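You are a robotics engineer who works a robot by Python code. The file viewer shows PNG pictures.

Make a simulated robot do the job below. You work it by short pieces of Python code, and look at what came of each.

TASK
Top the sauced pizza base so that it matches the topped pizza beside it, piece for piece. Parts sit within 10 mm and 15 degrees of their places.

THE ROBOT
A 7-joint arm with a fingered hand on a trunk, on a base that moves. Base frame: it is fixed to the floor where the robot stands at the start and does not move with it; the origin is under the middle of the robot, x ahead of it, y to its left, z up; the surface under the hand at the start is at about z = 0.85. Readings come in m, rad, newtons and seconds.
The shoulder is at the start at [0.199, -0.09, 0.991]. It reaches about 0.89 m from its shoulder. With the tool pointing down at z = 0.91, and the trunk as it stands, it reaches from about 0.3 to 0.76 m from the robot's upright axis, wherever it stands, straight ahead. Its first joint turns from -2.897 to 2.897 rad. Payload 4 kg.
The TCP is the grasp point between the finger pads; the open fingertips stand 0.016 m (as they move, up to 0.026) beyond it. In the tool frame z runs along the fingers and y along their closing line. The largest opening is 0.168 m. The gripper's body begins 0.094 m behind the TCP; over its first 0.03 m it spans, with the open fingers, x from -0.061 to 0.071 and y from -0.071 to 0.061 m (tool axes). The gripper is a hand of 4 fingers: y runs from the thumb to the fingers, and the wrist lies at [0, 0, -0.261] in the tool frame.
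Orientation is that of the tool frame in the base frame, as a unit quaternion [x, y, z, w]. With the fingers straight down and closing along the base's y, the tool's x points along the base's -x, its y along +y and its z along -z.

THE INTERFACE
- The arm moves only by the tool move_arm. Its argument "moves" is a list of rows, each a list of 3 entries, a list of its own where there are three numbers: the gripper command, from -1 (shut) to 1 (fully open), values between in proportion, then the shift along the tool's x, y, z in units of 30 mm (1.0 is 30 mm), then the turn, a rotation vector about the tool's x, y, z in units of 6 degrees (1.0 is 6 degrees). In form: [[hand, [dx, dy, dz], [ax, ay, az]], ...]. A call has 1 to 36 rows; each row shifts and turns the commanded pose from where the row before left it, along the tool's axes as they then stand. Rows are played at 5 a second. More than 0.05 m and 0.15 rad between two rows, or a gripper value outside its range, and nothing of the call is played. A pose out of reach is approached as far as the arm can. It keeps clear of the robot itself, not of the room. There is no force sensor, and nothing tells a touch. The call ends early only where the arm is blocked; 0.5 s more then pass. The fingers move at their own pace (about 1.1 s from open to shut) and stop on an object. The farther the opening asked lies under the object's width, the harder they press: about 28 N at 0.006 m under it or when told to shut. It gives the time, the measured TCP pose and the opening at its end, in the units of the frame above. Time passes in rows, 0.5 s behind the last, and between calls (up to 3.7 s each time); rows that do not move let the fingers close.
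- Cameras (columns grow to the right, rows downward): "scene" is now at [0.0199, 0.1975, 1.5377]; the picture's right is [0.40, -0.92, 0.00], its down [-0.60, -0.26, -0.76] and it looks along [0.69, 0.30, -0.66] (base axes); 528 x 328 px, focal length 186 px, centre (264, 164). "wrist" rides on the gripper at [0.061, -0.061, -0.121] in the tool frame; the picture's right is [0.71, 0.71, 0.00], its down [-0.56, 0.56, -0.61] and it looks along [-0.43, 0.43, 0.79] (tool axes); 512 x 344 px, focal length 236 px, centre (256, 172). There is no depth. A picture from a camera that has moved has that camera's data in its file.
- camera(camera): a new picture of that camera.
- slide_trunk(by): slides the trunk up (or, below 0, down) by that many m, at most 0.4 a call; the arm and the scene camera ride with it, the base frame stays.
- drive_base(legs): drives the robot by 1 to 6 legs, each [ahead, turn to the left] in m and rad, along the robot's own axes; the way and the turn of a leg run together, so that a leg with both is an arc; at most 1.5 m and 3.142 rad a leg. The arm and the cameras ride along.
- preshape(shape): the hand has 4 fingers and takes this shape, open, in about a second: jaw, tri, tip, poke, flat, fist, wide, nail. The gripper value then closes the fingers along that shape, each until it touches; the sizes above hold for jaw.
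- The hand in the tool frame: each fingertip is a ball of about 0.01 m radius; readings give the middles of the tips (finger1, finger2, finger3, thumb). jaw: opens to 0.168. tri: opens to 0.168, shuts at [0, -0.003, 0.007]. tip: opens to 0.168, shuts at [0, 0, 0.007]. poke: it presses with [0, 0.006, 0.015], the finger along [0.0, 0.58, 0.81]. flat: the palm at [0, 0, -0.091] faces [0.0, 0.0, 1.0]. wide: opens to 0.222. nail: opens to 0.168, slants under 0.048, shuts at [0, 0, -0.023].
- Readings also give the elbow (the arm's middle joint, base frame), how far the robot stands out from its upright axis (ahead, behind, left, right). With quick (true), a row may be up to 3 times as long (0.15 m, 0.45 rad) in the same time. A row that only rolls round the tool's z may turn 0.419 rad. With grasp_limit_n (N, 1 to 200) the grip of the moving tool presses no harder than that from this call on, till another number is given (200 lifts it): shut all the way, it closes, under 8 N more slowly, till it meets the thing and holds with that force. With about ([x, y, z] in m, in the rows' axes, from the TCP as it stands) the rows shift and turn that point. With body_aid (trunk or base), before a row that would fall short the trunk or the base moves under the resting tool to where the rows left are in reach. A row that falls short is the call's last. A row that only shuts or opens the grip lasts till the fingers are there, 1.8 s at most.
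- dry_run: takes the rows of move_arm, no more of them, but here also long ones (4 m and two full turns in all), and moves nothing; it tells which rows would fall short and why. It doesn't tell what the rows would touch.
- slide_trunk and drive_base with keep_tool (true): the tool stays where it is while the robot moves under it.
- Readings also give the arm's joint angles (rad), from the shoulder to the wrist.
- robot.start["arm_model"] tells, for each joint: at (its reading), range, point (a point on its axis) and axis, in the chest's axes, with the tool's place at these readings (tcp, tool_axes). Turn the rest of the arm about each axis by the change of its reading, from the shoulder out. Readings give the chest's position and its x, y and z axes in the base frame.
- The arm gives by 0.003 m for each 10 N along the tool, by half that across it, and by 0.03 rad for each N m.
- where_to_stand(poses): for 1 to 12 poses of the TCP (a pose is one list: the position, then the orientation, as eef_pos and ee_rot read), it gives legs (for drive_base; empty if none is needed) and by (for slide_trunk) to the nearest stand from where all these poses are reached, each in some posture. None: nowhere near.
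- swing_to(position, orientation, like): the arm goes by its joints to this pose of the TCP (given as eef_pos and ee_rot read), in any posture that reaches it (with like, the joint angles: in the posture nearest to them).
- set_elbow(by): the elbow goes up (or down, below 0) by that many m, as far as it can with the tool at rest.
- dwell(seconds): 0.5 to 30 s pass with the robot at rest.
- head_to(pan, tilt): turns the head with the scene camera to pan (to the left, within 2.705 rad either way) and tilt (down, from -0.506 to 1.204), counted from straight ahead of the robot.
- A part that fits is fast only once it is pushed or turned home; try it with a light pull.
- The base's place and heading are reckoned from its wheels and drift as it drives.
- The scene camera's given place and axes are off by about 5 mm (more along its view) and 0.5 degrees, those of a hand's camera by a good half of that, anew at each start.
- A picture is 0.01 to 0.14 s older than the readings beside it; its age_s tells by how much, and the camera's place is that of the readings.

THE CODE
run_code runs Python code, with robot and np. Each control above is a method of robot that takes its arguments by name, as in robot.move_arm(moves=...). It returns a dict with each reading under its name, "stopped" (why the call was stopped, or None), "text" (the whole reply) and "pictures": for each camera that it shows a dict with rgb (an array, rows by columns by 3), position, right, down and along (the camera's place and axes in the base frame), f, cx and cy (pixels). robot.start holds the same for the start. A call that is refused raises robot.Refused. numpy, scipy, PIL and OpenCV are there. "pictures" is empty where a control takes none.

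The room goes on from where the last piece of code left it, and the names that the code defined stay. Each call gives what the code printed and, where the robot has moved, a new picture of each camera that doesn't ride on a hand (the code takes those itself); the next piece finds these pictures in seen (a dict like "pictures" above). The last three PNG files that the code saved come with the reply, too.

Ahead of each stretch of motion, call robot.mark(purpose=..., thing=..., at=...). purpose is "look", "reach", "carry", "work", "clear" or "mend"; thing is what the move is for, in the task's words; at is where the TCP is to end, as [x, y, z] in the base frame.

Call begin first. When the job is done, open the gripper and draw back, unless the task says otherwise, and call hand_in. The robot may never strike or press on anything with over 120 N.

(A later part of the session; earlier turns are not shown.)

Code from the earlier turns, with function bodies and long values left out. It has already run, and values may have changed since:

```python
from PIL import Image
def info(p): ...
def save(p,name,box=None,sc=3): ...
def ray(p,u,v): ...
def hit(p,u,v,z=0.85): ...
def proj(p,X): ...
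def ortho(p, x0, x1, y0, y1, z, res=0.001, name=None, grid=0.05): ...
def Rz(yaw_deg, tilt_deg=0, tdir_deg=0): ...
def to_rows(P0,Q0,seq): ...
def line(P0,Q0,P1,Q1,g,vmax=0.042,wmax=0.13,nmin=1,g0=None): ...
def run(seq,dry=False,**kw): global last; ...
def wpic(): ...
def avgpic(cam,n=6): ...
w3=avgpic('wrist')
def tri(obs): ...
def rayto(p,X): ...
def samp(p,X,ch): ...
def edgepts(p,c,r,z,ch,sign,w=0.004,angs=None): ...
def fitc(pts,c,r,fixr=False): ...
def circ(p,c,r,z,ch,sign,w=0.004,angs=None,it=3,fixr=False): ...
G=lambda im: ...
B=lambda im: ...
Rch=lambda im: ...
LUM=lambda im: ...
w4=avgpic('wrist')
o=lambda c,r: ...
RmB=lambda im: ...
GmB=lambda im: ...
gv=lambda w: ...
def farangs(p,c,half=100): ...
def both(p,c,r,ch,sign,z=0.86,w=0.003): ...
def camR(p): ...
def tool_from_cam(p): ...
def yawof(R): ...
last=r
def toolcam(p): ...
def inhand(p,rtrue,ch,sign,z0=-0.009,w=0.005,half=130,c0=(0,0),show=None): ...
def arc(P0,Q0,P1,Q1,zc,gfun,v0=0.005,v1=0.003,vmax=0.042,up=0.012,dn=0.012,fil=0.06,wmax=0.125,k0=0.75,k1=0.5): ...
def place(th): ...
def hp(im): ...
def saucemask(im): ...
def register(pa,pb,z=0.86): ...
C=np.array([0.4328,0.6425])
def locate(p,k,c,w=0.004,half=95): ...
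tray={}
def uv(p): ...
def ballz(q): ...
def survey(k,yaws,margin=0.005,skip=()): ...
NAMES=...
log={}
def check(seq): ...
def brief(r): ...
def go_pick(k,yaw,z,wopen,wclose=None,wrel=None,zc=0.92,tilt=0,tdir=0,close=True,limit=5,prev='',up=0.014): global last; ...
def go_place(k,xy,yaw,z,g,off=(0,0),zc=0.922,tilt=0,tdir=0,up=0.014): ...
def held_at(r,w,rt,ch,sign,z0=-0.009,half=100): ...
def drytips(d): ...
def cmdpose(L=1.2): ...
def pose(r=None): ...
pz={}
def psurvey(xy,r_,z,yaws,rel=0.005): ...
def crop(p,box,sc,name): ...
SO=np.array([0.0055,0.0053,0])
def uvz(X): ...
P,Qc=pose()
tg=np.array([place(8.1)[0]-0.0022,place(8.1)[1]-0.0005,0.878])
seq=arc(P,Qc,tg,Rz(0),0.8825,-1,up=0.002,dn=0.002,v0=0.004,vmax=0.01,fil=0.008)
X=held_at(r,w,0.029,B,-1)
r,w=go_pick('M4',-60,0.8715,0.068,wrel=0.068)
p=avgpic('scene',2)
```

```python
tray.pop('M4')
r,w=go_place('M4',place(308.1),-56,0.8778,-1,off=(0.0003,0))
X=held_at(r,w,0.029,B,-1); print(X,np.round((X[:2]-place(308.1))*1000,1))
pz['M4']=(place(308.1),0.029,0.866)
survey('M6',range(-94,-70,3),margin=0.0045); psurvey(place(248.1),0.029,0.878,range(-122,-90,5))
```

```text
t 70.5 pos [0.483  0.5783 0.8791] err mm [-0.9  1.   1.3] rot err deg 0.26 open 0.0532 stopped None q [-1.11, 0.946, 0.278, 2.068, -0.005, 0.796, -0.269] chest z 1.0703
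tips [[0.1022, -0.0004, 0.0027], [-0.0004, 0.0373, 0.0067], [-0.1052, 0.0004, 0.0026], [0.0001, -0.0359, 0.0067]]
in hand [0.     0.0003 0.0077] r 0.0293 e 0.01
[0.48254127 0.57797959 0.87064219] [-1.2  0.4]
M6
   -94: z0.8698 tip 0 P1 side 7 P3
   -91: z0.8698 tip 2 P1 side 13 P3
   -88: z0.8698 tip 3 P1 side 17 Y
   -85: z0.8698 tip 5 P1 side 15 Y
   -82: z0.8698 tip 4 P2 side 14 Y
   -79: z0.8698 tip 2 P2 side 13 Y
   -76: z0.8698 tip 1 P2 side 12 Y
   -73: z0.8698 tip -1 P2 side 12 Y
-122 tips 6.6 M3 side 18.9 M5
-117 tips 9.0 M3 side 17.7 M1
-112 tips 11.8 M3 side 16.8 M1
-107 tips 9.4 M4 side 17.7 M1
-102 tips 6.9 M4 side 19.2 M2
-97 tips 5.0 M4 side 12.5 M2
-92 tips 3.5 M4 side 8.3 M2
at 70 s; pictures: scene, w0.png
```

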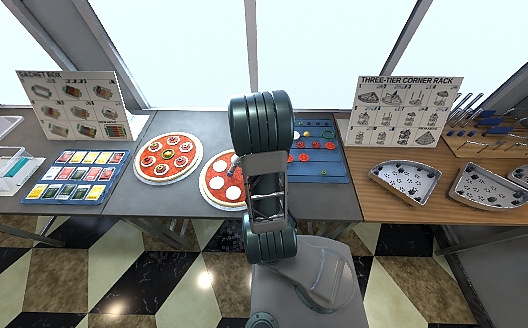

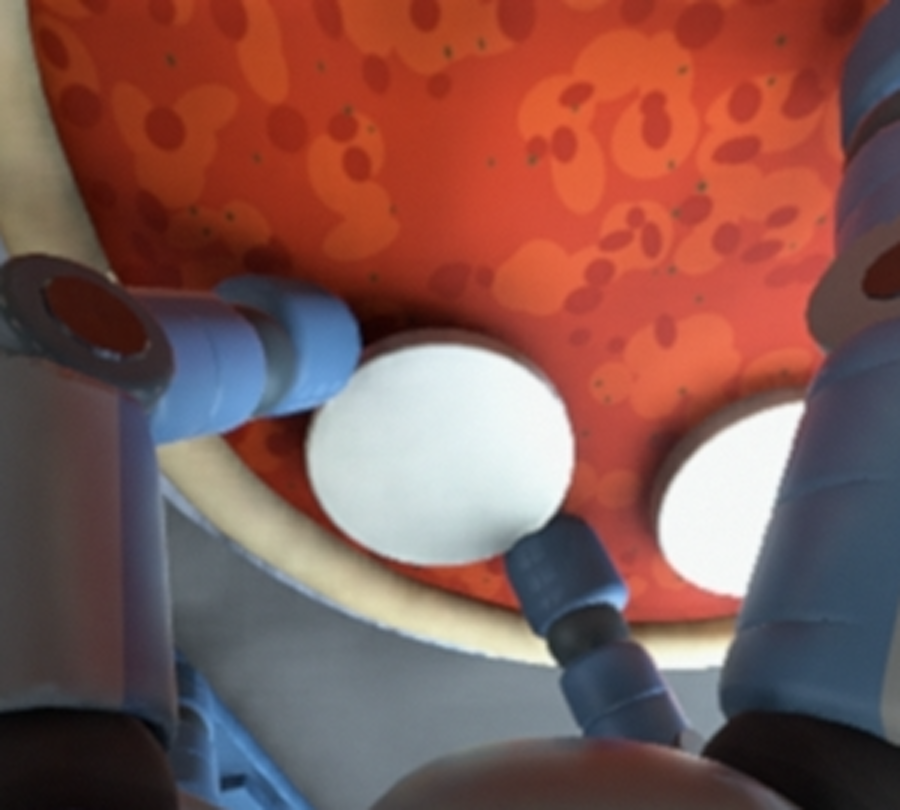

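```python
r,w=go_pick('M6',-84,0.8715,0.067,wrel=0.067)
print(inhand(w,0.029,Rch,-1,half=100))
for k in ['P1','P2','P3','G2','G3','B1','B2']: print(k,tray[k],locate(w,k,tray[k]))
save(w,'w0.png',None,2.5); ortho(w,0.60,0.86,0.22,0.52,0.86,0.0003,'o1.png',grid=0.02)
p=avgpic('scene',2); ortho(p,0.26,0.88,0.16,0.82,0.862,0.0007,'o0.png');
```

```text
t 75.5 pos [0.6992 0.4215 0.8711] err mm [-0.6  0.2 -0.4] rot err deg 0.11 open 0.055 stopped None q [-0.623, 0.796, 0.721, 1.372, 0.0, 1.051, -0.12] chest z 1.0702
tips [[0.113, -0.0001, -0.004], [0.0005, 0.0368, 0.0054], [-0.1137, -0.0005, -0.0039], [0.001, -0.0352, 0.006]]
(array([0.0012, 0.0008, 0.0072]), array([0.0004, 0.0017, 0.009 ]), np.float64(0.0294), np.float64(0.09))
P1 [0.6362 0.4459] (array([0.6378, 0.4476]), 1.0)
P2 [0.6445 0.3837] (array([0.6455, 0.3837]), 0.4)
P3 [0.6548 0.3133] (array([0.6555, 0.311 ]), 0.4)
G2 [0.7787 0.475 ] (array([0.7752, 0.4741]), 0.46)
G3 [0.7901 0.3906] (array([0.7911, 0.3941]), 0.65)
B1 [0.7896 0.3507] (array([0.7901, 0.3473]), 0.42)
B2 [0.7968 0.3052] (array([0.7977, 0.3082]), 0.23)
noise 1.0683968047060581
at 76 s; pictures: scene, w0.png, o1.png, o0.png
```

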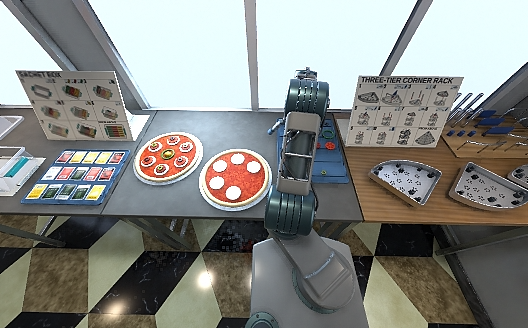

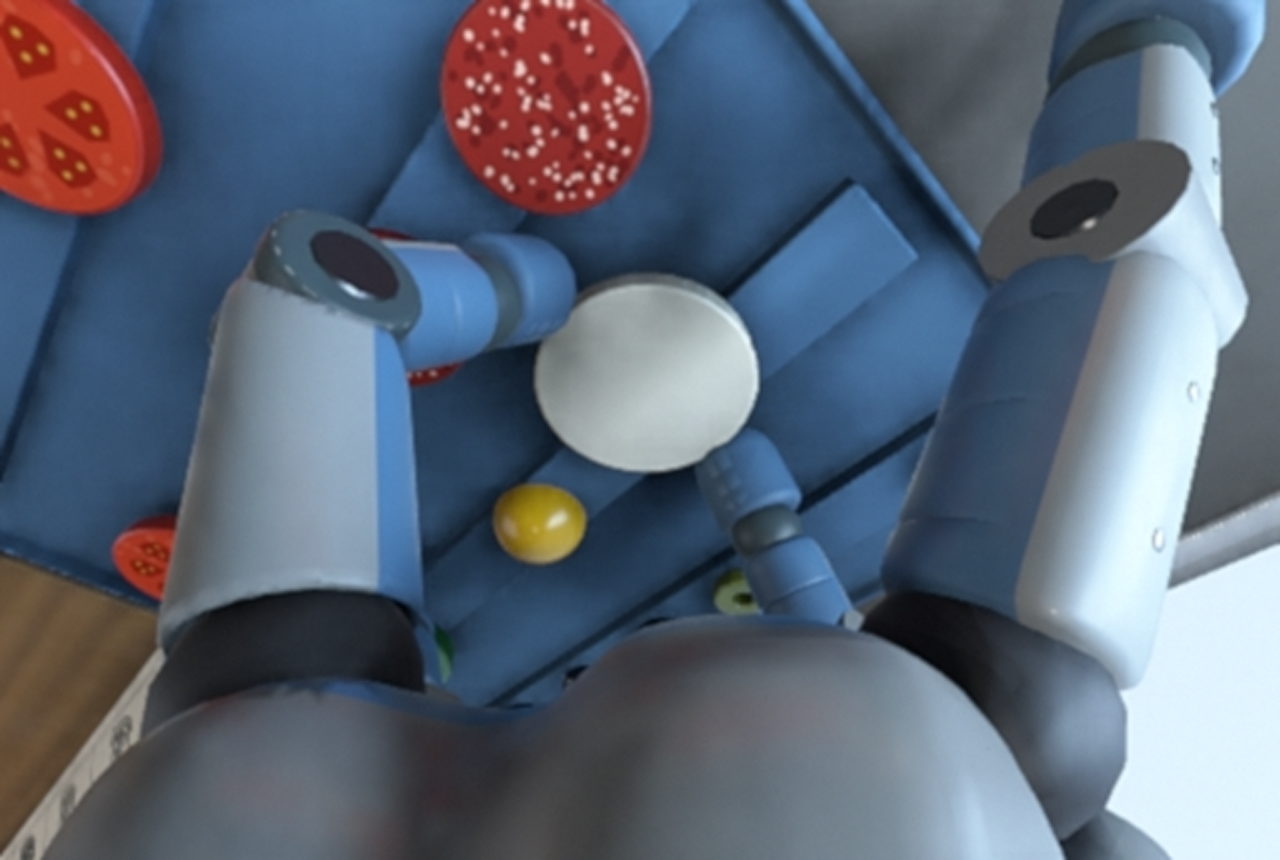

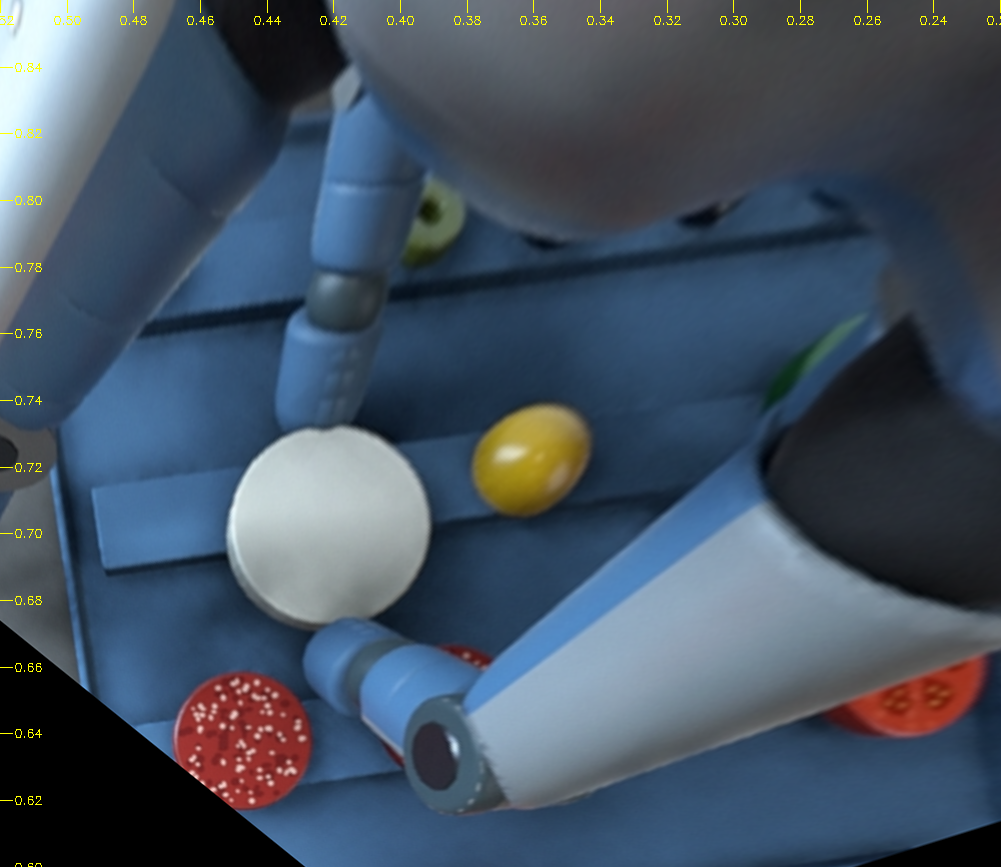

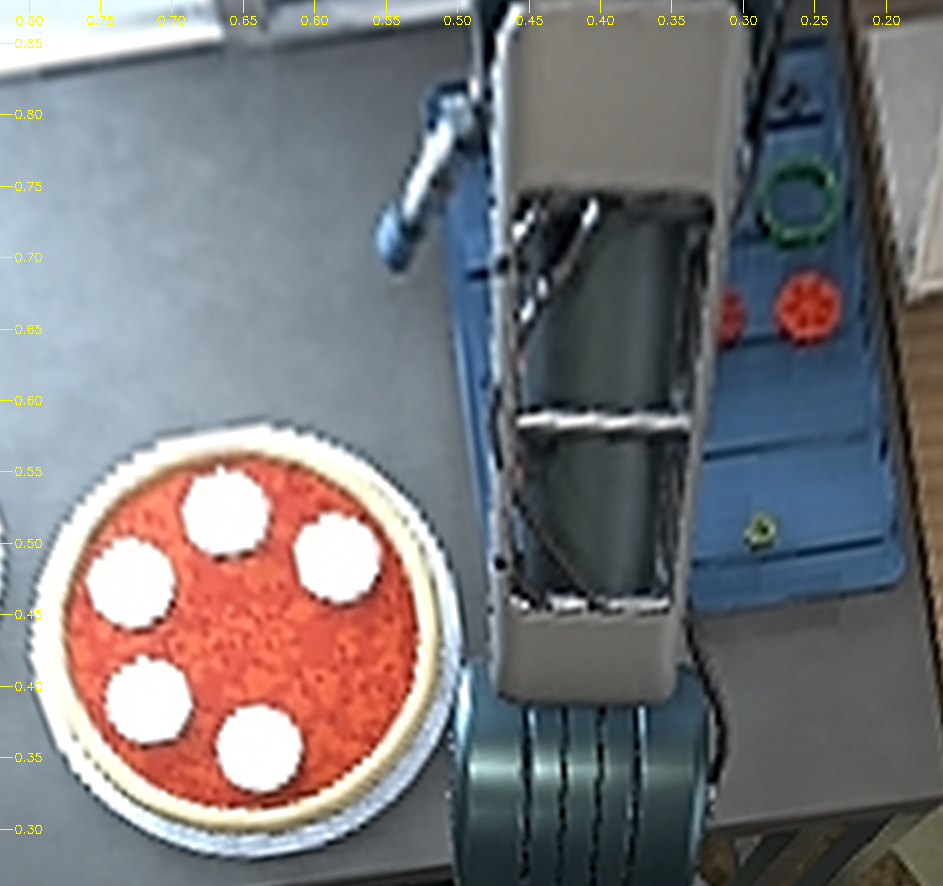

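```python
wY=w; tray.pop('M6')
r,w=go_place('M6',place(248.1),-110,0.878,-1,off=(0.0008,0.0005))
X=held_at(r,w,0.029,B,-1); print(X,np.round((X[:2]-place(248.1))*1000,1))
pz['M6']=(place(248.1),0.029,0.866)
# seed pattern of the tomato slices, model and tray
def seedphase(p,c,z):
    a=np.radians(np.arange(0,360,2)); v=0
    for rr in (0.012,0.0135,0.015):
        X=np.c_[c[0]+rr*np.cos(a),c[1]+rr*np.sin(a),np.full(len(a),z)]; v=v+samp(p,X,Rch)
    f=np.sum((v-v.mean())*np.exp(-6j*a)); return round((np.degrees(np.angle(-np.conj(f)))/6)%60,1),round(abs(f)/len(a),1)
for k in ('T1','T2','T3'): print(k,seedphase(w4,locate(w4,k,tray[k])[0],0.8618))
ims=[]
for c in [(0.567,0.9759),(0.4572,0.8898),(0.437,1.0283)]:
    print(seedphase(w3,c,0.875)); ims.append(ortho(w3,c[0]-0.03,c[0]+0.03,c[1]-0.03,c[1]+0.03,0.875,0.00015)[:398,:398])
im2=[ortho(w4,tray[k][0]-0.03,tray[k][0]+0.03,tray[k][1]-0.03,tray[k][1]+0.03,0.862,0.00015)[:398,:398] for k in('T1','T2','T3')]
Image.fromarray(np.vstack([np.hstack(ims),np.hstack(im2)])).save('o0.png')
```

```text
t 78.9 pos [0.3996 0.5666 0.8777] err mm [-1.7  1.2 -0.3] rot err deg 0.24 open 0.0549 stopped None q [-1.319, 1.155, 0.11, 2.297, 0.003, 0.733, 0.665] chest z 1.07
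tips [[0.1028, 0.0, 0.0035], [0.0005, 0.0368, 0.0054], [-0.102, -0.0002, 0.0027], [0.001, -0.0352, 0.006]]
in hand [0.0013 0.001  0.0072] r 0.0294 e 0.01
[0.40080205 0.56725127 0.87070982] [-1.2  1.3]
T1 (np.float64(37.8), np.float64(21.6))
T2 (np.float64(37.8), np.float64(23.1))
T3 (np.float64(37.8), np.float64(18.0))
(np.float64(33.1), np.float64(15.5))
(np.float64(38.4), np.float64(12.3))
(np.float64(45.4), np.float64(6.6))
at 79 s; pictures: scene, w0.png, o0.png
```

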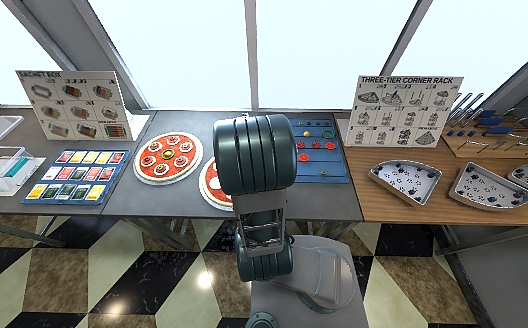

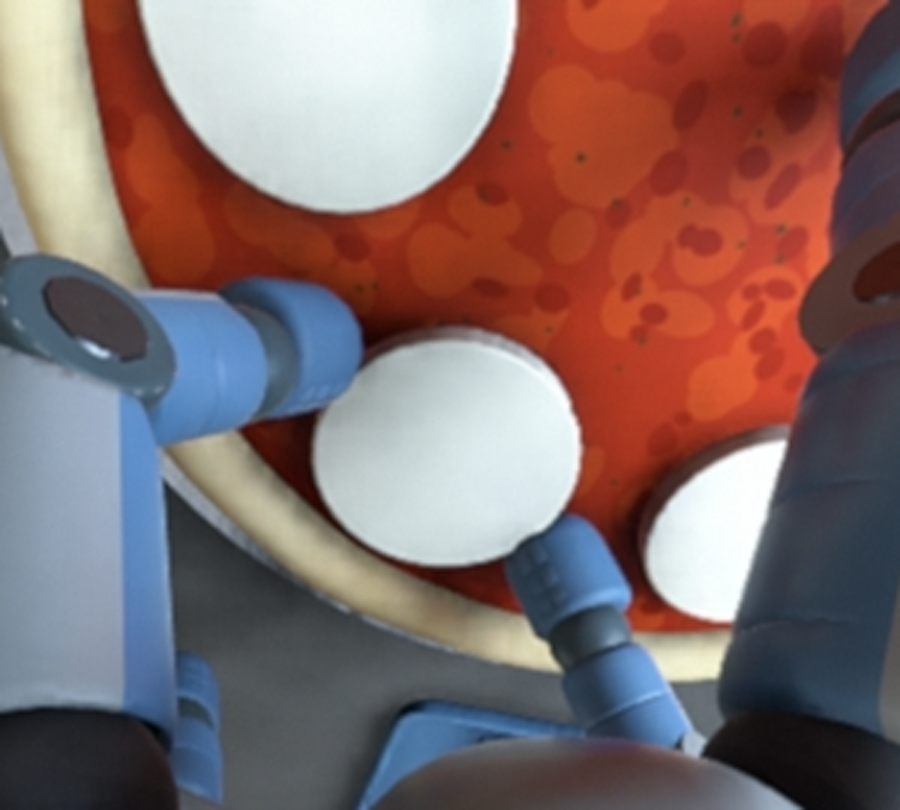

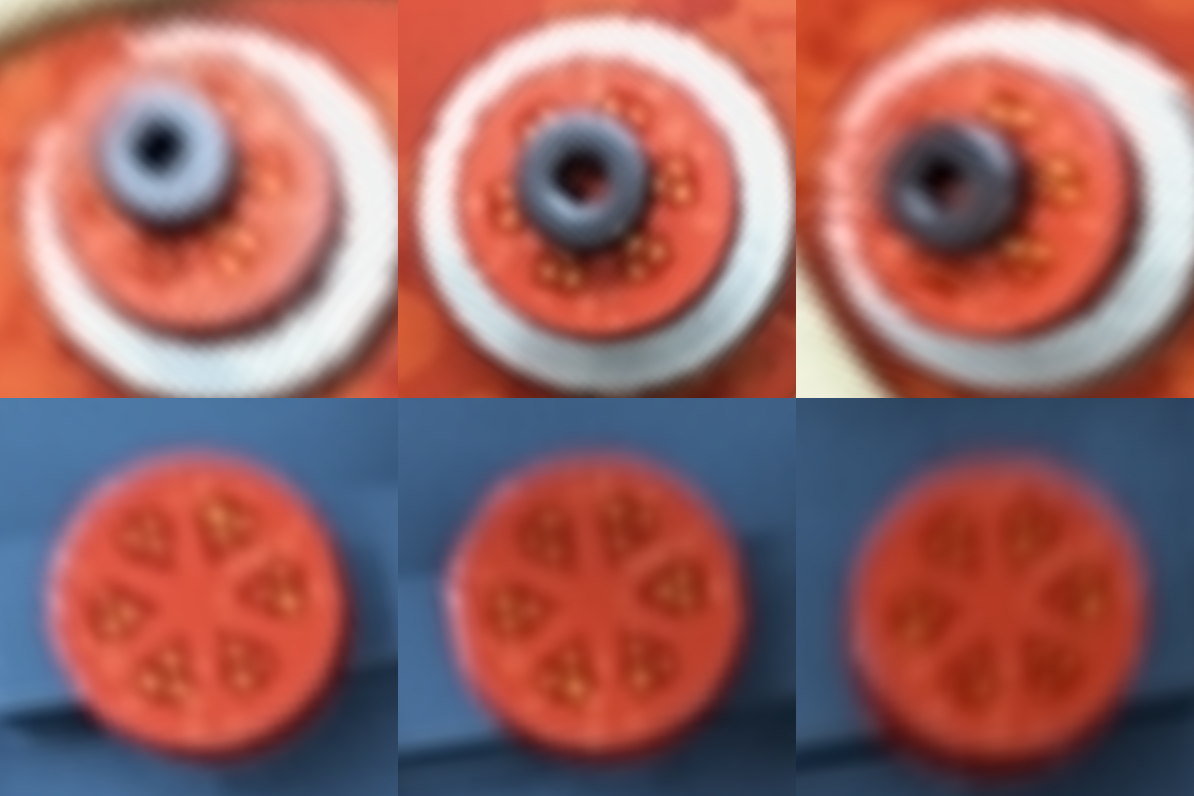

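```python
for n in pz: pz[n]=(pz[n][0],0.029,0.866)
def psurvey(xy,r_,z,yaws,rel=0.005):
    def gap(q,zc):
        g=[]
        for n,(c,rr,zt) in pz.items():
            dr=max(0,np.linalg.norm(q-c)-rr); dz=max(0,zc-zt); g.append((np.hypot(dr,dz)-0.01,n))
        g.append((np.hypot(np.linalg.norm(q-C)-0.131,zc-0.860)-0.009-0.01,'crust'))
        return min(g)
    for yw in yaws:
        ph=np.radians(yw+90); e=np.array([np.cos(ph),np.sin(ph)]); f=np.array([-e[1],e[0]])
        a=min(gap(xy+s*e*rr,z-0.009) for s in(1,-1) for rr in(r_+0.007,r_+0.0085+rel))
        b=min(gap(xy+s*f*rr,z-zz) for s in(1,-1) for rr,zz in((0.102,0.005),(0.115,-0.0035),(0.124,-0.0105)))
        print(yw,'tips %.1f %s side %.1f %s'%(a[0]*1000,a[1],b[0]*1000,b[1]))
tray['T3']=np.array([0.6598,0.250]); tray['P1']=np.array([0.6372,0.4469]); tray['P2']=np.array([0.6452,0.3842]); tray['P3']=np.array([0.6548,0.3137])
survey('T3',[-110,-102,-98]); psurvey(place(8.1),0.022,0.8855,[-102,-96,-90])
r,w=go_pick('T3',-102,0.871,0.054,wrel=0.068)
print(inhand(w,0.022,RmB,-1,z0=-0.0095,half=100))
save(w,'w0.png',None,2.5)
p=avgpic('scene',2); ortho(p,0.26,0.88,0.16,0.82,0.862,0.0007,'o0.png');
```

```text
T3
   -110: z0.8698 tip 6 R side -5 Y
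   -102: z0.8698 tip 2 R side 9 Y
   -98: z0.8698 tip 1 R side 8 P2
-102 tips 0.5 M5 side 4.5 M4
-96 tips 0.5 M5 side 4.8 M4
-90 tips 0.5 M5 side 3.4 crust
t 84.2 pos [0.6595 0.2508 0.8721] err mm [-0.3  0.8  1.1] rot err deg 0.18 open 0.0396 stopped None q [-0.468, 0.995, 0.625, 1.534, 0.003, 0.984, -0.162] chest z 1.0699
tips [[0.1234, -0.0001, -0.0128], [0.0002, 0.0308, 0.0073], [-0.1238, 0.0002, -0.0127], [-0.0004, -0.0294, 0.0069]]
(array([0.    , 0.0014, 0.0107]), array([0.0006, 0.0008, 0.0095]), np.float64(0.0218), np.float64(0.1))
noise 1.0654576859180673
at 84 s; pictures: scene, w0.png, o0.png
```

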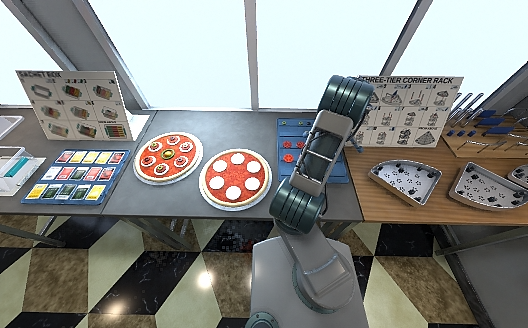

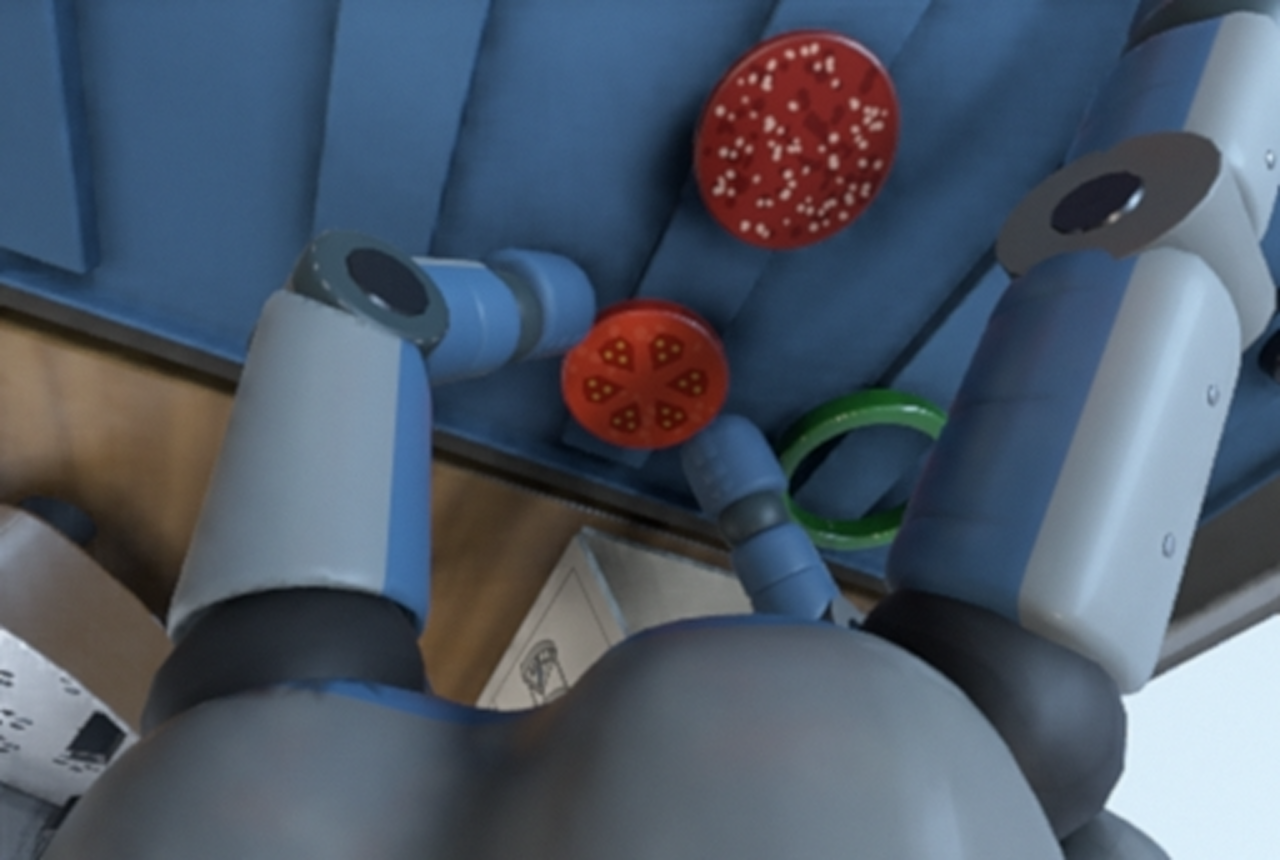

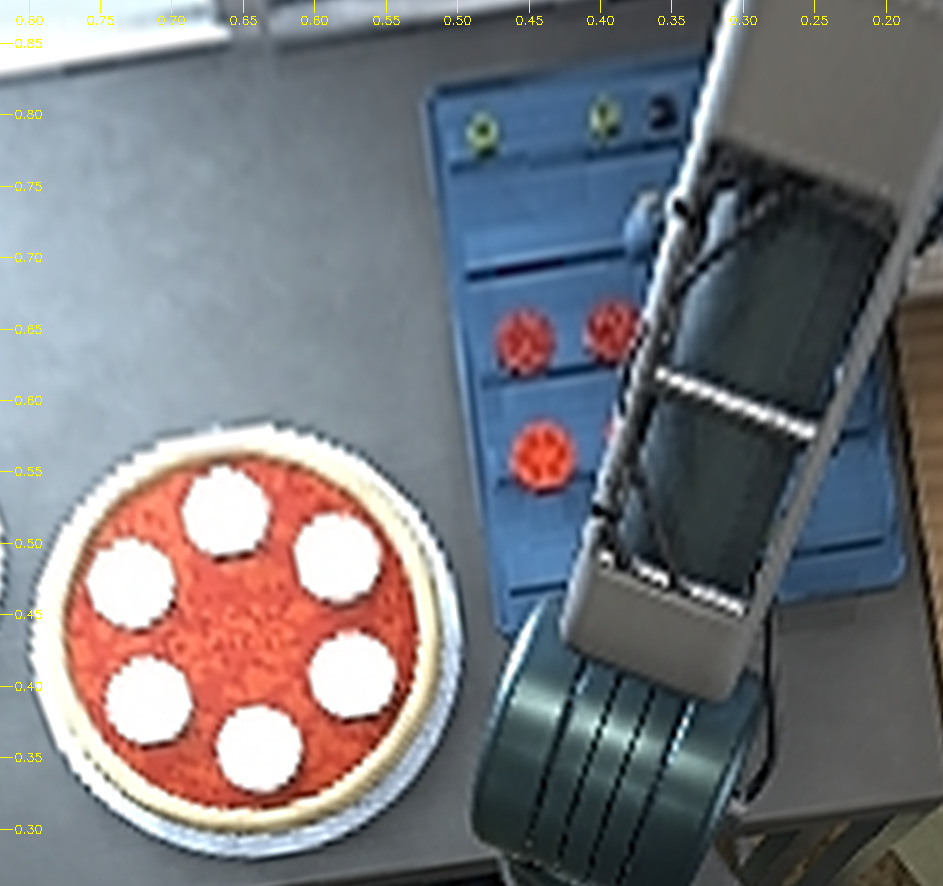

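```python
def scene_check(p):
    cc=circ(p,C+SO[:2],0.152,0.851,LUM,-1,0.008,it=4,fixr=True)[0][:2]; print('plate',cc)
    out=[]
    for k in range(6):
        th=8.1+60*k; q,e=circ(p,place(th)+SO[:2],0.029,0.864,B,-1,0.006,it=4,fixr=True); out.append(q[:2]-place(th))
    out=np.array(out)*1000; print('mean',out.mean(0).round(1)); print((out-out.mean(0)).round(1).tolist())
scene_check(p)
print('ring',tray['R'],locate(w,'R',tray['R']),'P3',tray['P3'],locate(w,'P3',tray['P3']))
wR=w
def go_place(k,xy,yaw,z,g=-1,off=(0,0),zc=0.922,tilt=0,tdir=0,up=0.014,wait=None):
    P,Qc=pose(); Q1=Rz(yaw,tilt,tdir)
    o_=Q1.apply([off[0],off[1],0]); tg=np.array([xy[0]-o_[0],xy[1]-o_[1],z])
    seq=arc(P,Qc,tg,Q1,zc,g,up=up,dn=0.016,v0=0.004); check(seq)
    if wait is None: wait=1 if abs(last['fingertips'][0][0])>0.121 else 0
    seq=[(g,P,Qc)]*wait+seq
    robot.mark(purpose='carry',thing=NAMES[k[0]],at=tg.tolist())
    r=run(seq); brief(r)
    w=wpic(); log[k+'place']=(r,w); save(w,'w0.png',(110,0,410,270),3)
    return r,w
tray.pop('T3')
r,w=go_place('T3',place(8.1),-100,0.8852,off=(0,0.001))
X=held_at(r,w,0.022,lambda im:im[...,1],1,z0=-0.0107); print(X,np.round((X[:2]-place(8.1))*1000,1))
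```

```text
plate [0.4373 0.6507]
mean [5.4 7.5]
[[-0.0, 0.1], [1.3, 1.1], [1.1, 0.6], [-1.3, 0.1], [-0.9, -0.3], [-0.2, -1.7]]
ring [0.7338 0.256 ] (array([0.738 , 0.2595]), 0.27) P3 [0.6548 0.3137] (array([0.6542, 0.3136]), 0.98)
t 88.4 pos [0.5139 0.6536 0.8867] err mm [ 0.4 -0.7  1.5] rot err deg 0.36 open 0.0421 stopped None q [-1.155, 0.846, 0.459, 1.756, -0.005, 0.922, 0.648] chest z 1.0703
tips [[0.1016, -0.0004, 0.0036], [0.0, 0.0305, 0.0058], [-0.1013, -0.0002, 0.0034], [-0.0004, -0.0294, 0.0058]]
in hand [-0.0007  0.0016  0.0089] r 0.0223 e 0.13
[0.51535998 0.65224683 0.8769838 ] [ 0.9 -1.9]
at 88 s; pictures: scene, w0.png
```

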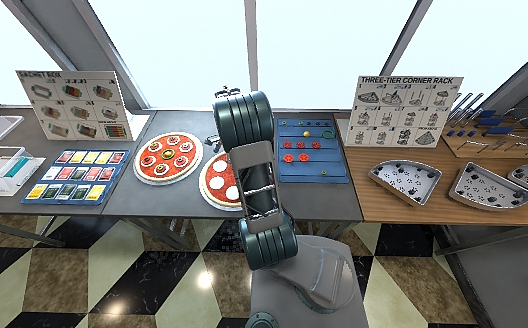

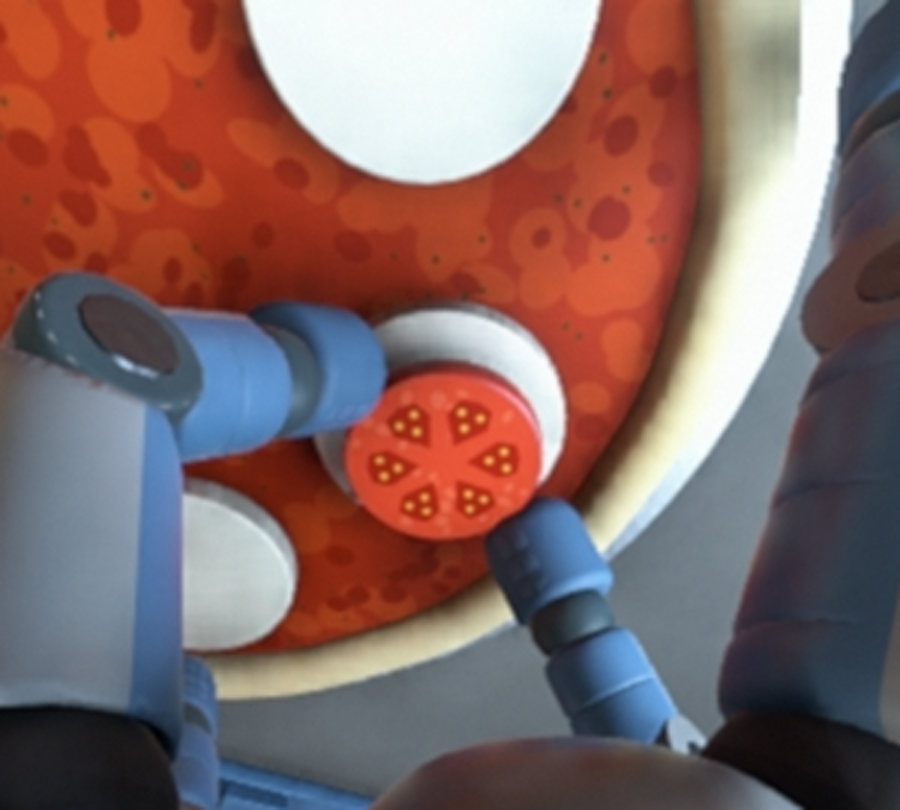

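```python
pz['T3']=(place(8.1),0.022,0.871)
tray['T1']=np.array([0.556,0.4345]); tray['T2']=np.array([0.571,0.368]); tray['P3']=np.array([0.6545,0.3137])
print(locate(log['M1pick'][1],'T1',tray['T1']),locate(log['M4pick'][1],'T2',tray['T2']))
for k in ['T1','T2','P1','P2','P3']: survey(k,range(-102,-60,5))
```

```text
(array([0.5557, 0.4359]), 0.58) (array([0.5703, 0.3656]), 0.21)
T1
   -102: z0.8698 tip 20 P1 side 17 T2
   -97: z0.8698 tip 18 P1 side 12 T2
   -92: z0.8698 tip 17 P1 side 8 T2
   -87: z0.8698 tip 16 P1 side 5 T2
   -82: z0.8698 tip 16 P1 side 3 T2
   -77: z0.8698 tip 16 P1 side 2 T2
   -72: z0.8698 tip 17 P1 side 3 T2
   -67: z0.8698 tip 18 P1 side 5 T2
   -62: z0.8698 tip 20 P1 side 8 T2
T2
   -102: z0.8698 tip 15 P2 side 17 T1
   -97: z0.8698 tip 14 P2 side 12 T1
   -92: z0.8698 tip 12 P2 side 8 T1
   -87: z0.8698 tip 11 P2 side 5 T1
   -82: z0.8698 tip 10 P2 side 3 T1
   -77: z0.8698 tip 10 P2 side 2 T1
   -72: z0.8698 tip 10 P2 side 3 T1
   -67: z0.8698 tip 11 P2 side 5 T1
   -62: z0.8698 tip 12 P2 side 8 T1
P1
   -102: z0.8698 tip 20 T1 side 16 P3
   -97: z0.8698 tip 18 T1 side 7 P3
   -92: z0.8698 tip 17 T1 side -0 P3
   -87: z0.8698 tip 16 T1 side -6 P3
   -82: z0.8698 tip 16 T1 side -8 P3
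   -77: z0.8698 tip 16 T1 side -5 P3
   -72: z0.8698 tip 17 T1 side 1 P3
   -67: z0.8698 tip 18 T1 side 10 P3
   -62: z0.8698 tip 19 T1 side 5 Y
P2
   -102: z0.8698 tip 15 T2 side 12 P3
   -97: z0.8698 tip 13 T2 side 7 P3
   -92: z0.8698 tip 12 T2 side 3 P3
   -87: z0.8698 tip 11 T2 side 1 P3
   -82: z0.8698 tip 10 T2 side 0 P3
   -77: z0.8698 tip 10 T2 side 1 P3
   -72: z0.8698 tip 10 T2 side 4 P3
   -67: z0.8698 tip 11 T2 side 8 P3
   -62: z0.8698 tip 12 T2 side 7 R
P3
   -102: z0.8698 tip 29 R side 12 P2
   -97: z0.8698 tip 31 R side 7 P2
   -92: z0.8698 tip 30 Y side -0 P1
   -87: z0.8698 tip 27 Y side -6 P1
   -82: z0.8698 tip 25 Y side -8 P1
   -77: z0.8698 tip 23 Y side -5 P1
   -72: z0.8698 tip 21 Y side 1 P1
   -67: z0.8698 tip 20 Y side 8 P2
   -62: z0.8698 tip 19 Y side 6 R
at 88 s; pictures: none, as the robot has not moved
```

```python
def after():
    p=avgpic('scene',2); ortho(p,0.26,0.88,0.16,0.82,0.862,0.0007,'o0.png'); return p
r,w=go_pick('T2',-94,0.8708,0.054,wrel=0.054)
print(inhand(w,0.022,RmB,-1,z0=-0.0095,half=100)); p=after()
psurvey(place(128.1),0.022,0.8852,[-94,-90,-86])
```

```text
t 93.0 pos [0.5715 0.3678 0.8709] err mm [ 0.5 -0.2  0.1] rot err deg 0.39 open 0.0417 stopped None q [-0.768, 1.14, 0.375, 1.948, -0.005, 0.815, -0.138] chest z 1.0704
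tips [[0.1242, -0.0006, -0.0119], [-0.0001, 0.0308, 0.0067], [-0.1247, 0.0, -0.012], [-0.0006, -0.031, 0.0054]]
(array([ 0.    , -0.0001,  0.0095]), array([-0.    , -0.0001,  0.0095]), np.float64(0.022), np.float64(0.09))
noise 1.0663787660565638
-94 tips 0.2 M2 side 5.3 M3
-90 tips 0.2 M2 side 7.9 M3
-86 tips 0.2 M2 side 9.1 M6
at 93 s; pictures: scene, w0.png, o0.png
```

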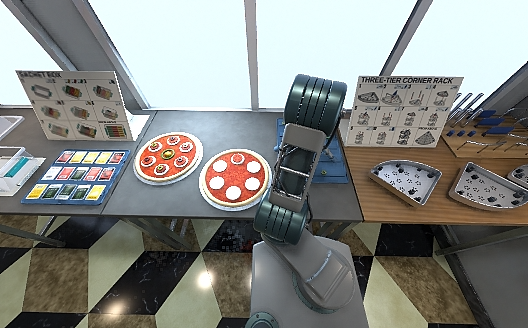

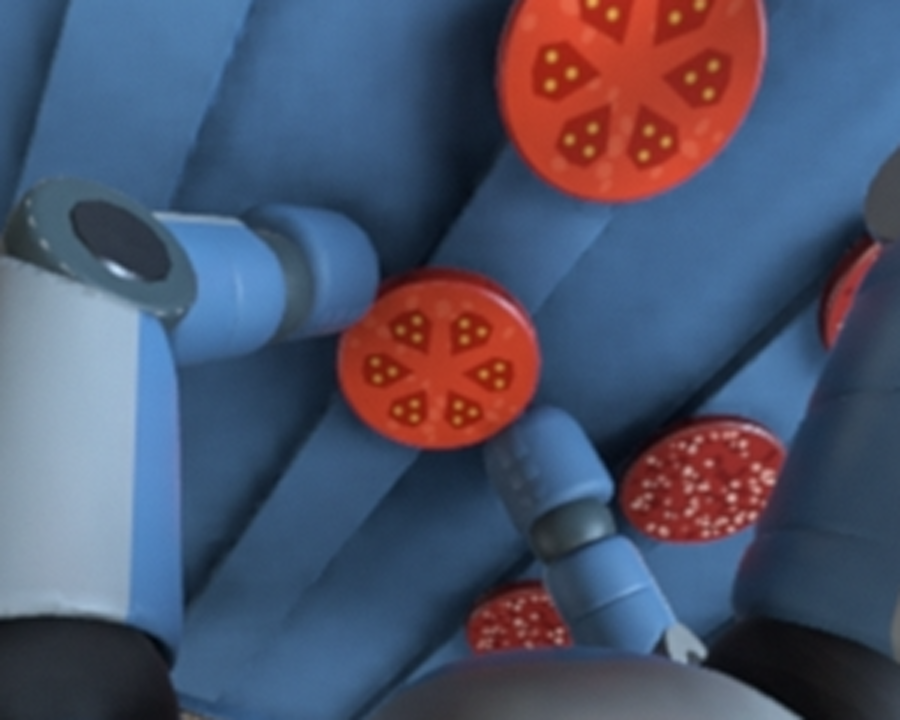

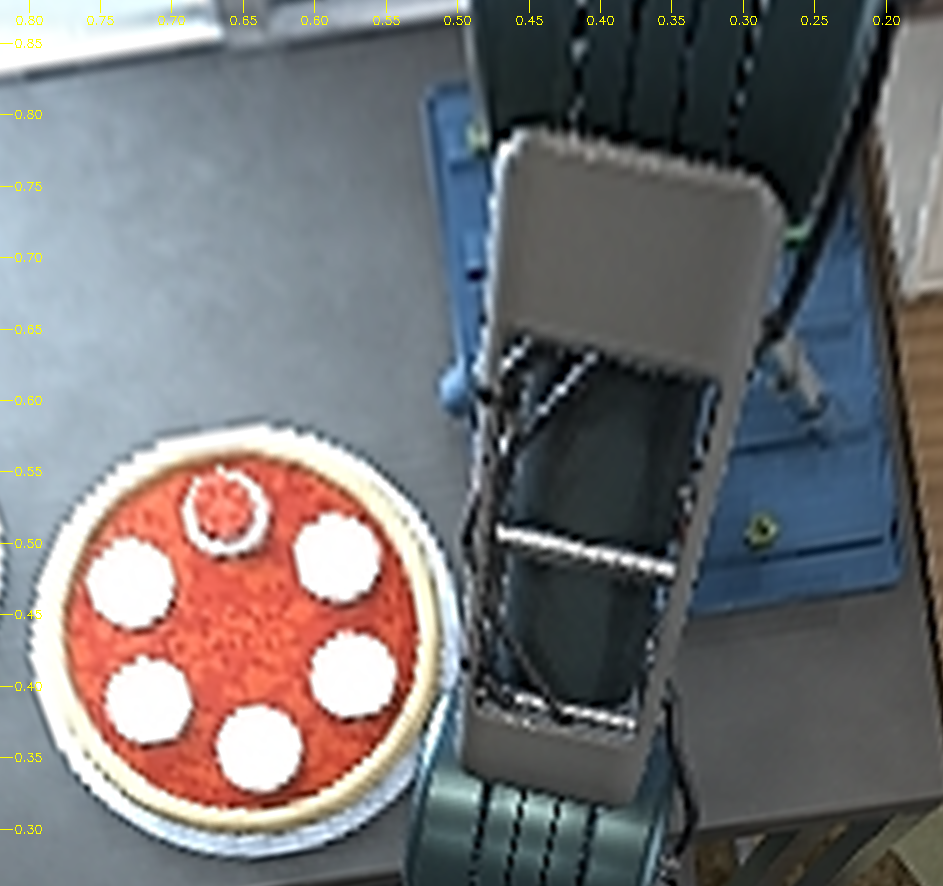

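```python
print('T1',locate(w,'T1',tray['T1'],half=80),'P2',locate(w,'P2',tray['P2']))
tray.pop('T2')
r,w=go_place('T2',place(128.1),-92,0.8855)
X=held_at(r,w,0.022,G,1,z0=-0.0095); print(X,np.round((X[:2]-place(128.1))*1000,1))
```

```text
T1 (array([0.5554, 0.4346]), 1.0) P2 (array([0.6436, 0.3847]), 0.42)
t 96.9 pos [0.3799 0.7072 0.886 ] err mm [-2.  -0.2  0.5] rot err deg 0.25 open 0.0001 stopped None q [-1.398, 0.845, 0.3, 1.998, -0.007, 0.843, 0.754] chest z 1.0703
tips [[0.1239, -0.0001, -0.0127], [0.0008, 0.01, 0.0072], [-0.1248, 0.0001, -0.0127], [0.0, -0.0077, 0.0068]]
in hand [-0.0116  0.0079  0.0368] r 0.0182 e 0.97
[0.38771879 0.69533698 0.84854167] [  5.8 -12.1]
at 97 s; pictures: scene, w0.png
```

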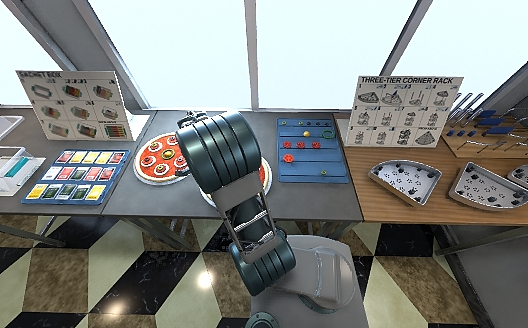

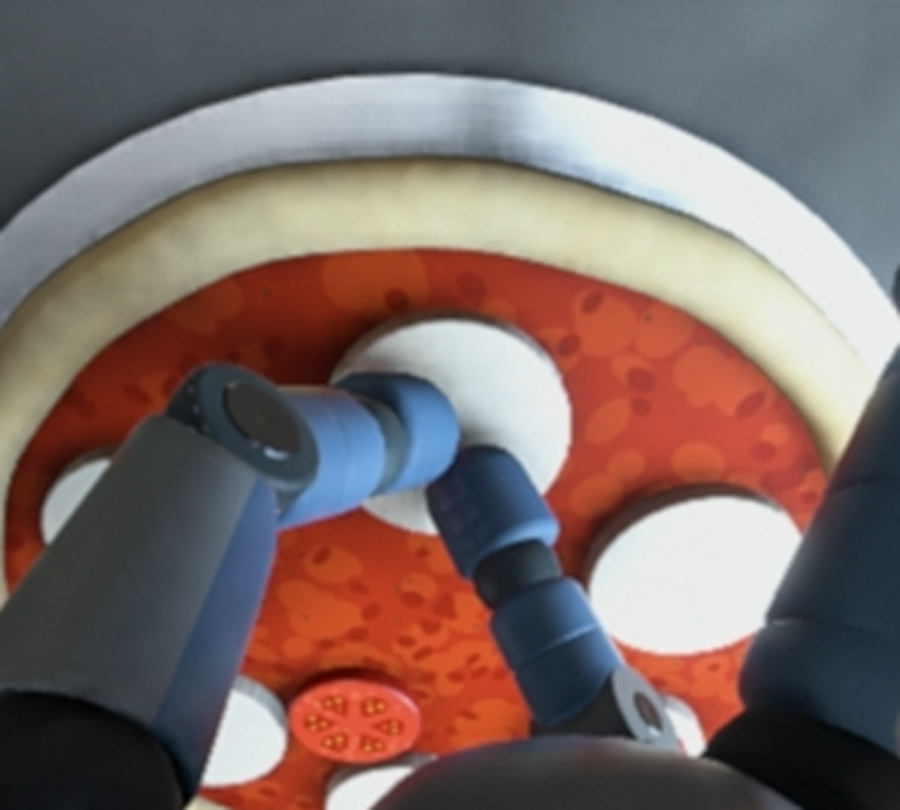

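```python
w=avgpic('wrist',3)
ortho(w,0.30,0.58,0.50,0.78,0.8635,0.00027,'o0.png',grid=0.02); save(w,'w0.png',None,2.5)
p=avgpic('scene',2); ortho(p,0.42,0.88,0.16,0.56,0.86,0.0005,'o1.png');
```

```text
noise 4.353127866443722
noise 1.0671973889012187
at 97 s; pictures: o0.png, w0.png, o1.png
```

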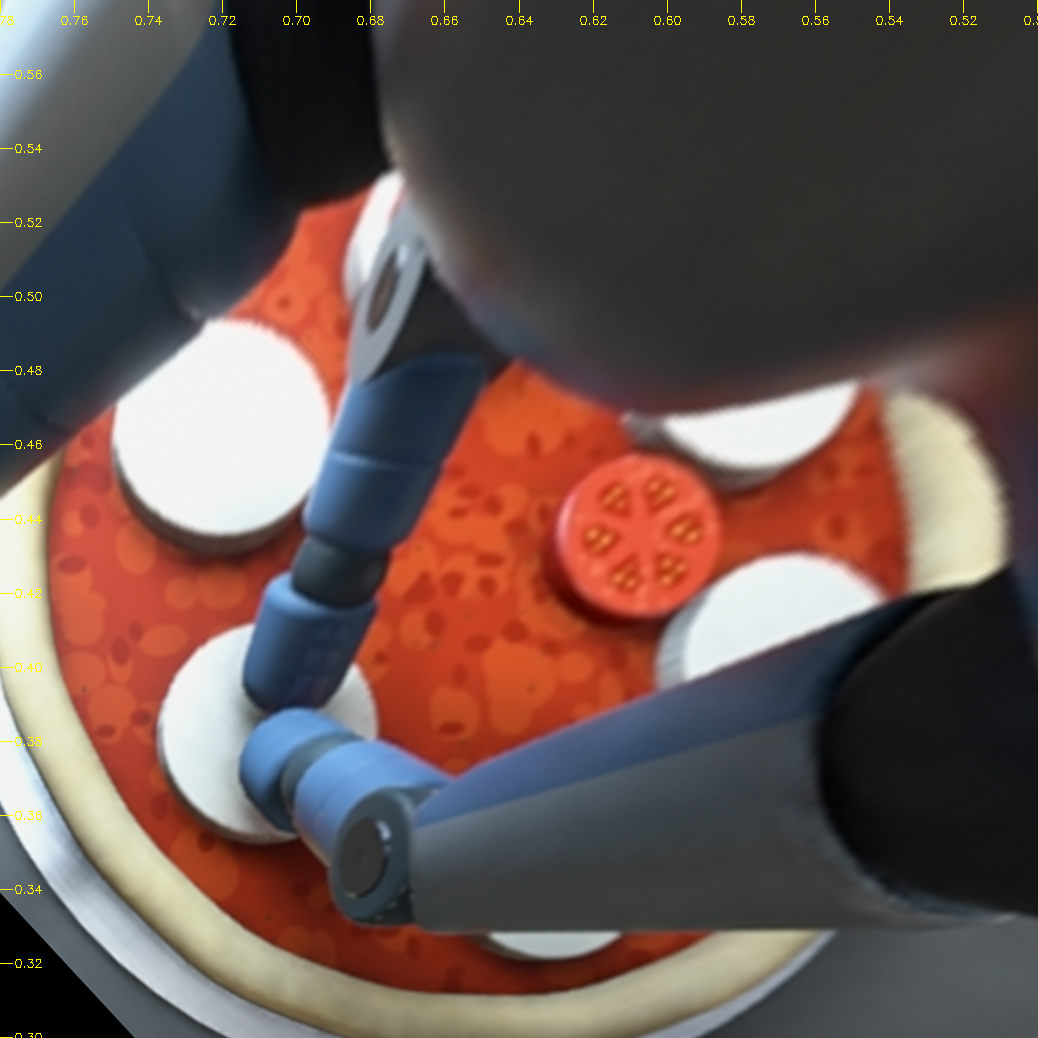

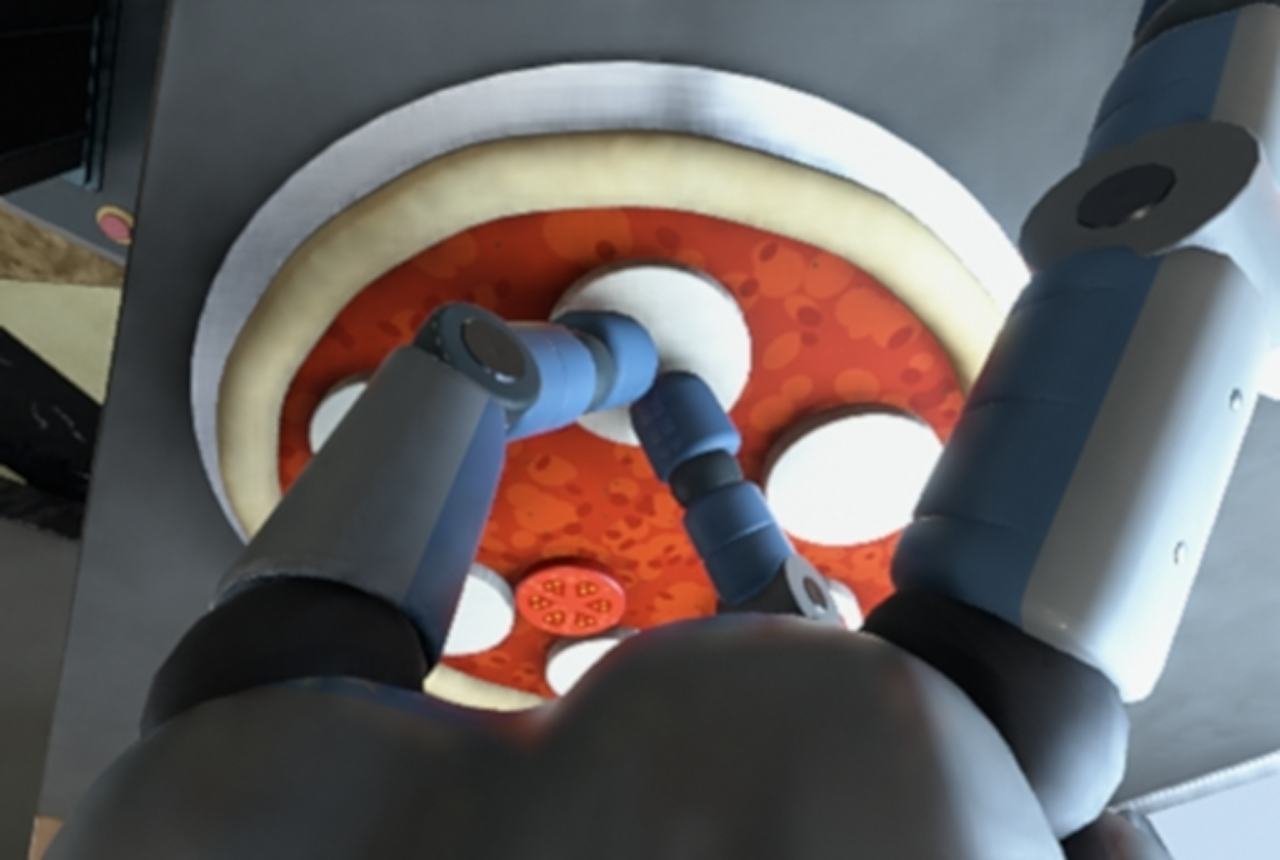

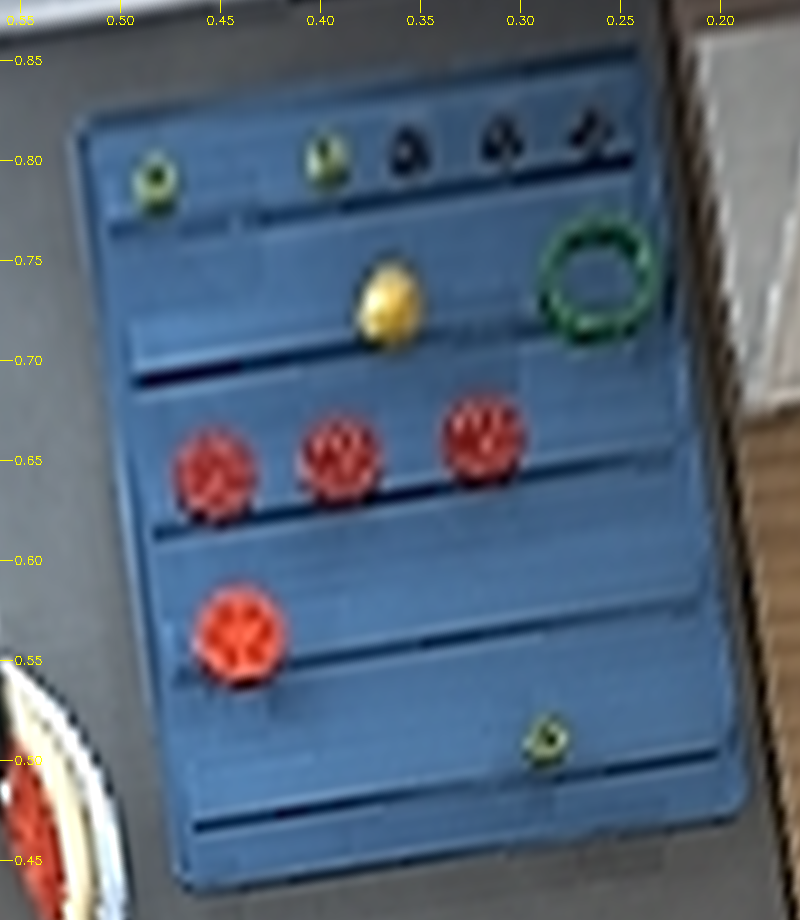

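```python
q,e=circ(w,(0.4355,0.607),0.022,0.8635,Rch,-1,0.003,it=3); print(q,e)
T2=np.array([0.4357,0.6072])
P,Qc=pose(); tg=np.array([*T2,0.92])
seq=arc(P,Qc,tg,Rz(-169),0.921,lambda h:gv(0.06),up=0.012,dn=0.0,v1=0.006); check(seq); print(len(seq))
robot.mark(purpose='mend',thing='tomato slice that slipped onto the sauce',at=[*T2.tolist(),0.878])
r=run(seq)
last=robot.preshape(shape='nail'); print(last['fingertips'],last['opening'])
w=avgpic('wrist',3); save(w,'w0.png',None,2.5); ortho(w,0.30,0.58,0.50,0.78,0.8635,0.00027,'o0.png',grid=0.02);
```

```text
[0.4355 0.6075 0.0218] 0.2
14
t 100.3 pos [0.4348 0.6077 0.9189] err mm [-0.9  0.5 -1.1] rot err deg 0.12 open 0.0595 stopped None q [-1.368, 1.134, 0.195, 2.009, 0.0, 0.937, 1.772] chest z 1.07
[[0.1239, -0.0001, -0.0127], [0.0002, 0.0905, 0.0075], [-0.1248, 0.0001, -0.0127], [-0.0003, -0.0928, 0.0074]] 0.1663
noise 1.6321603796171946
at 101 s; pictures: scene, w0.png, o0.png
```

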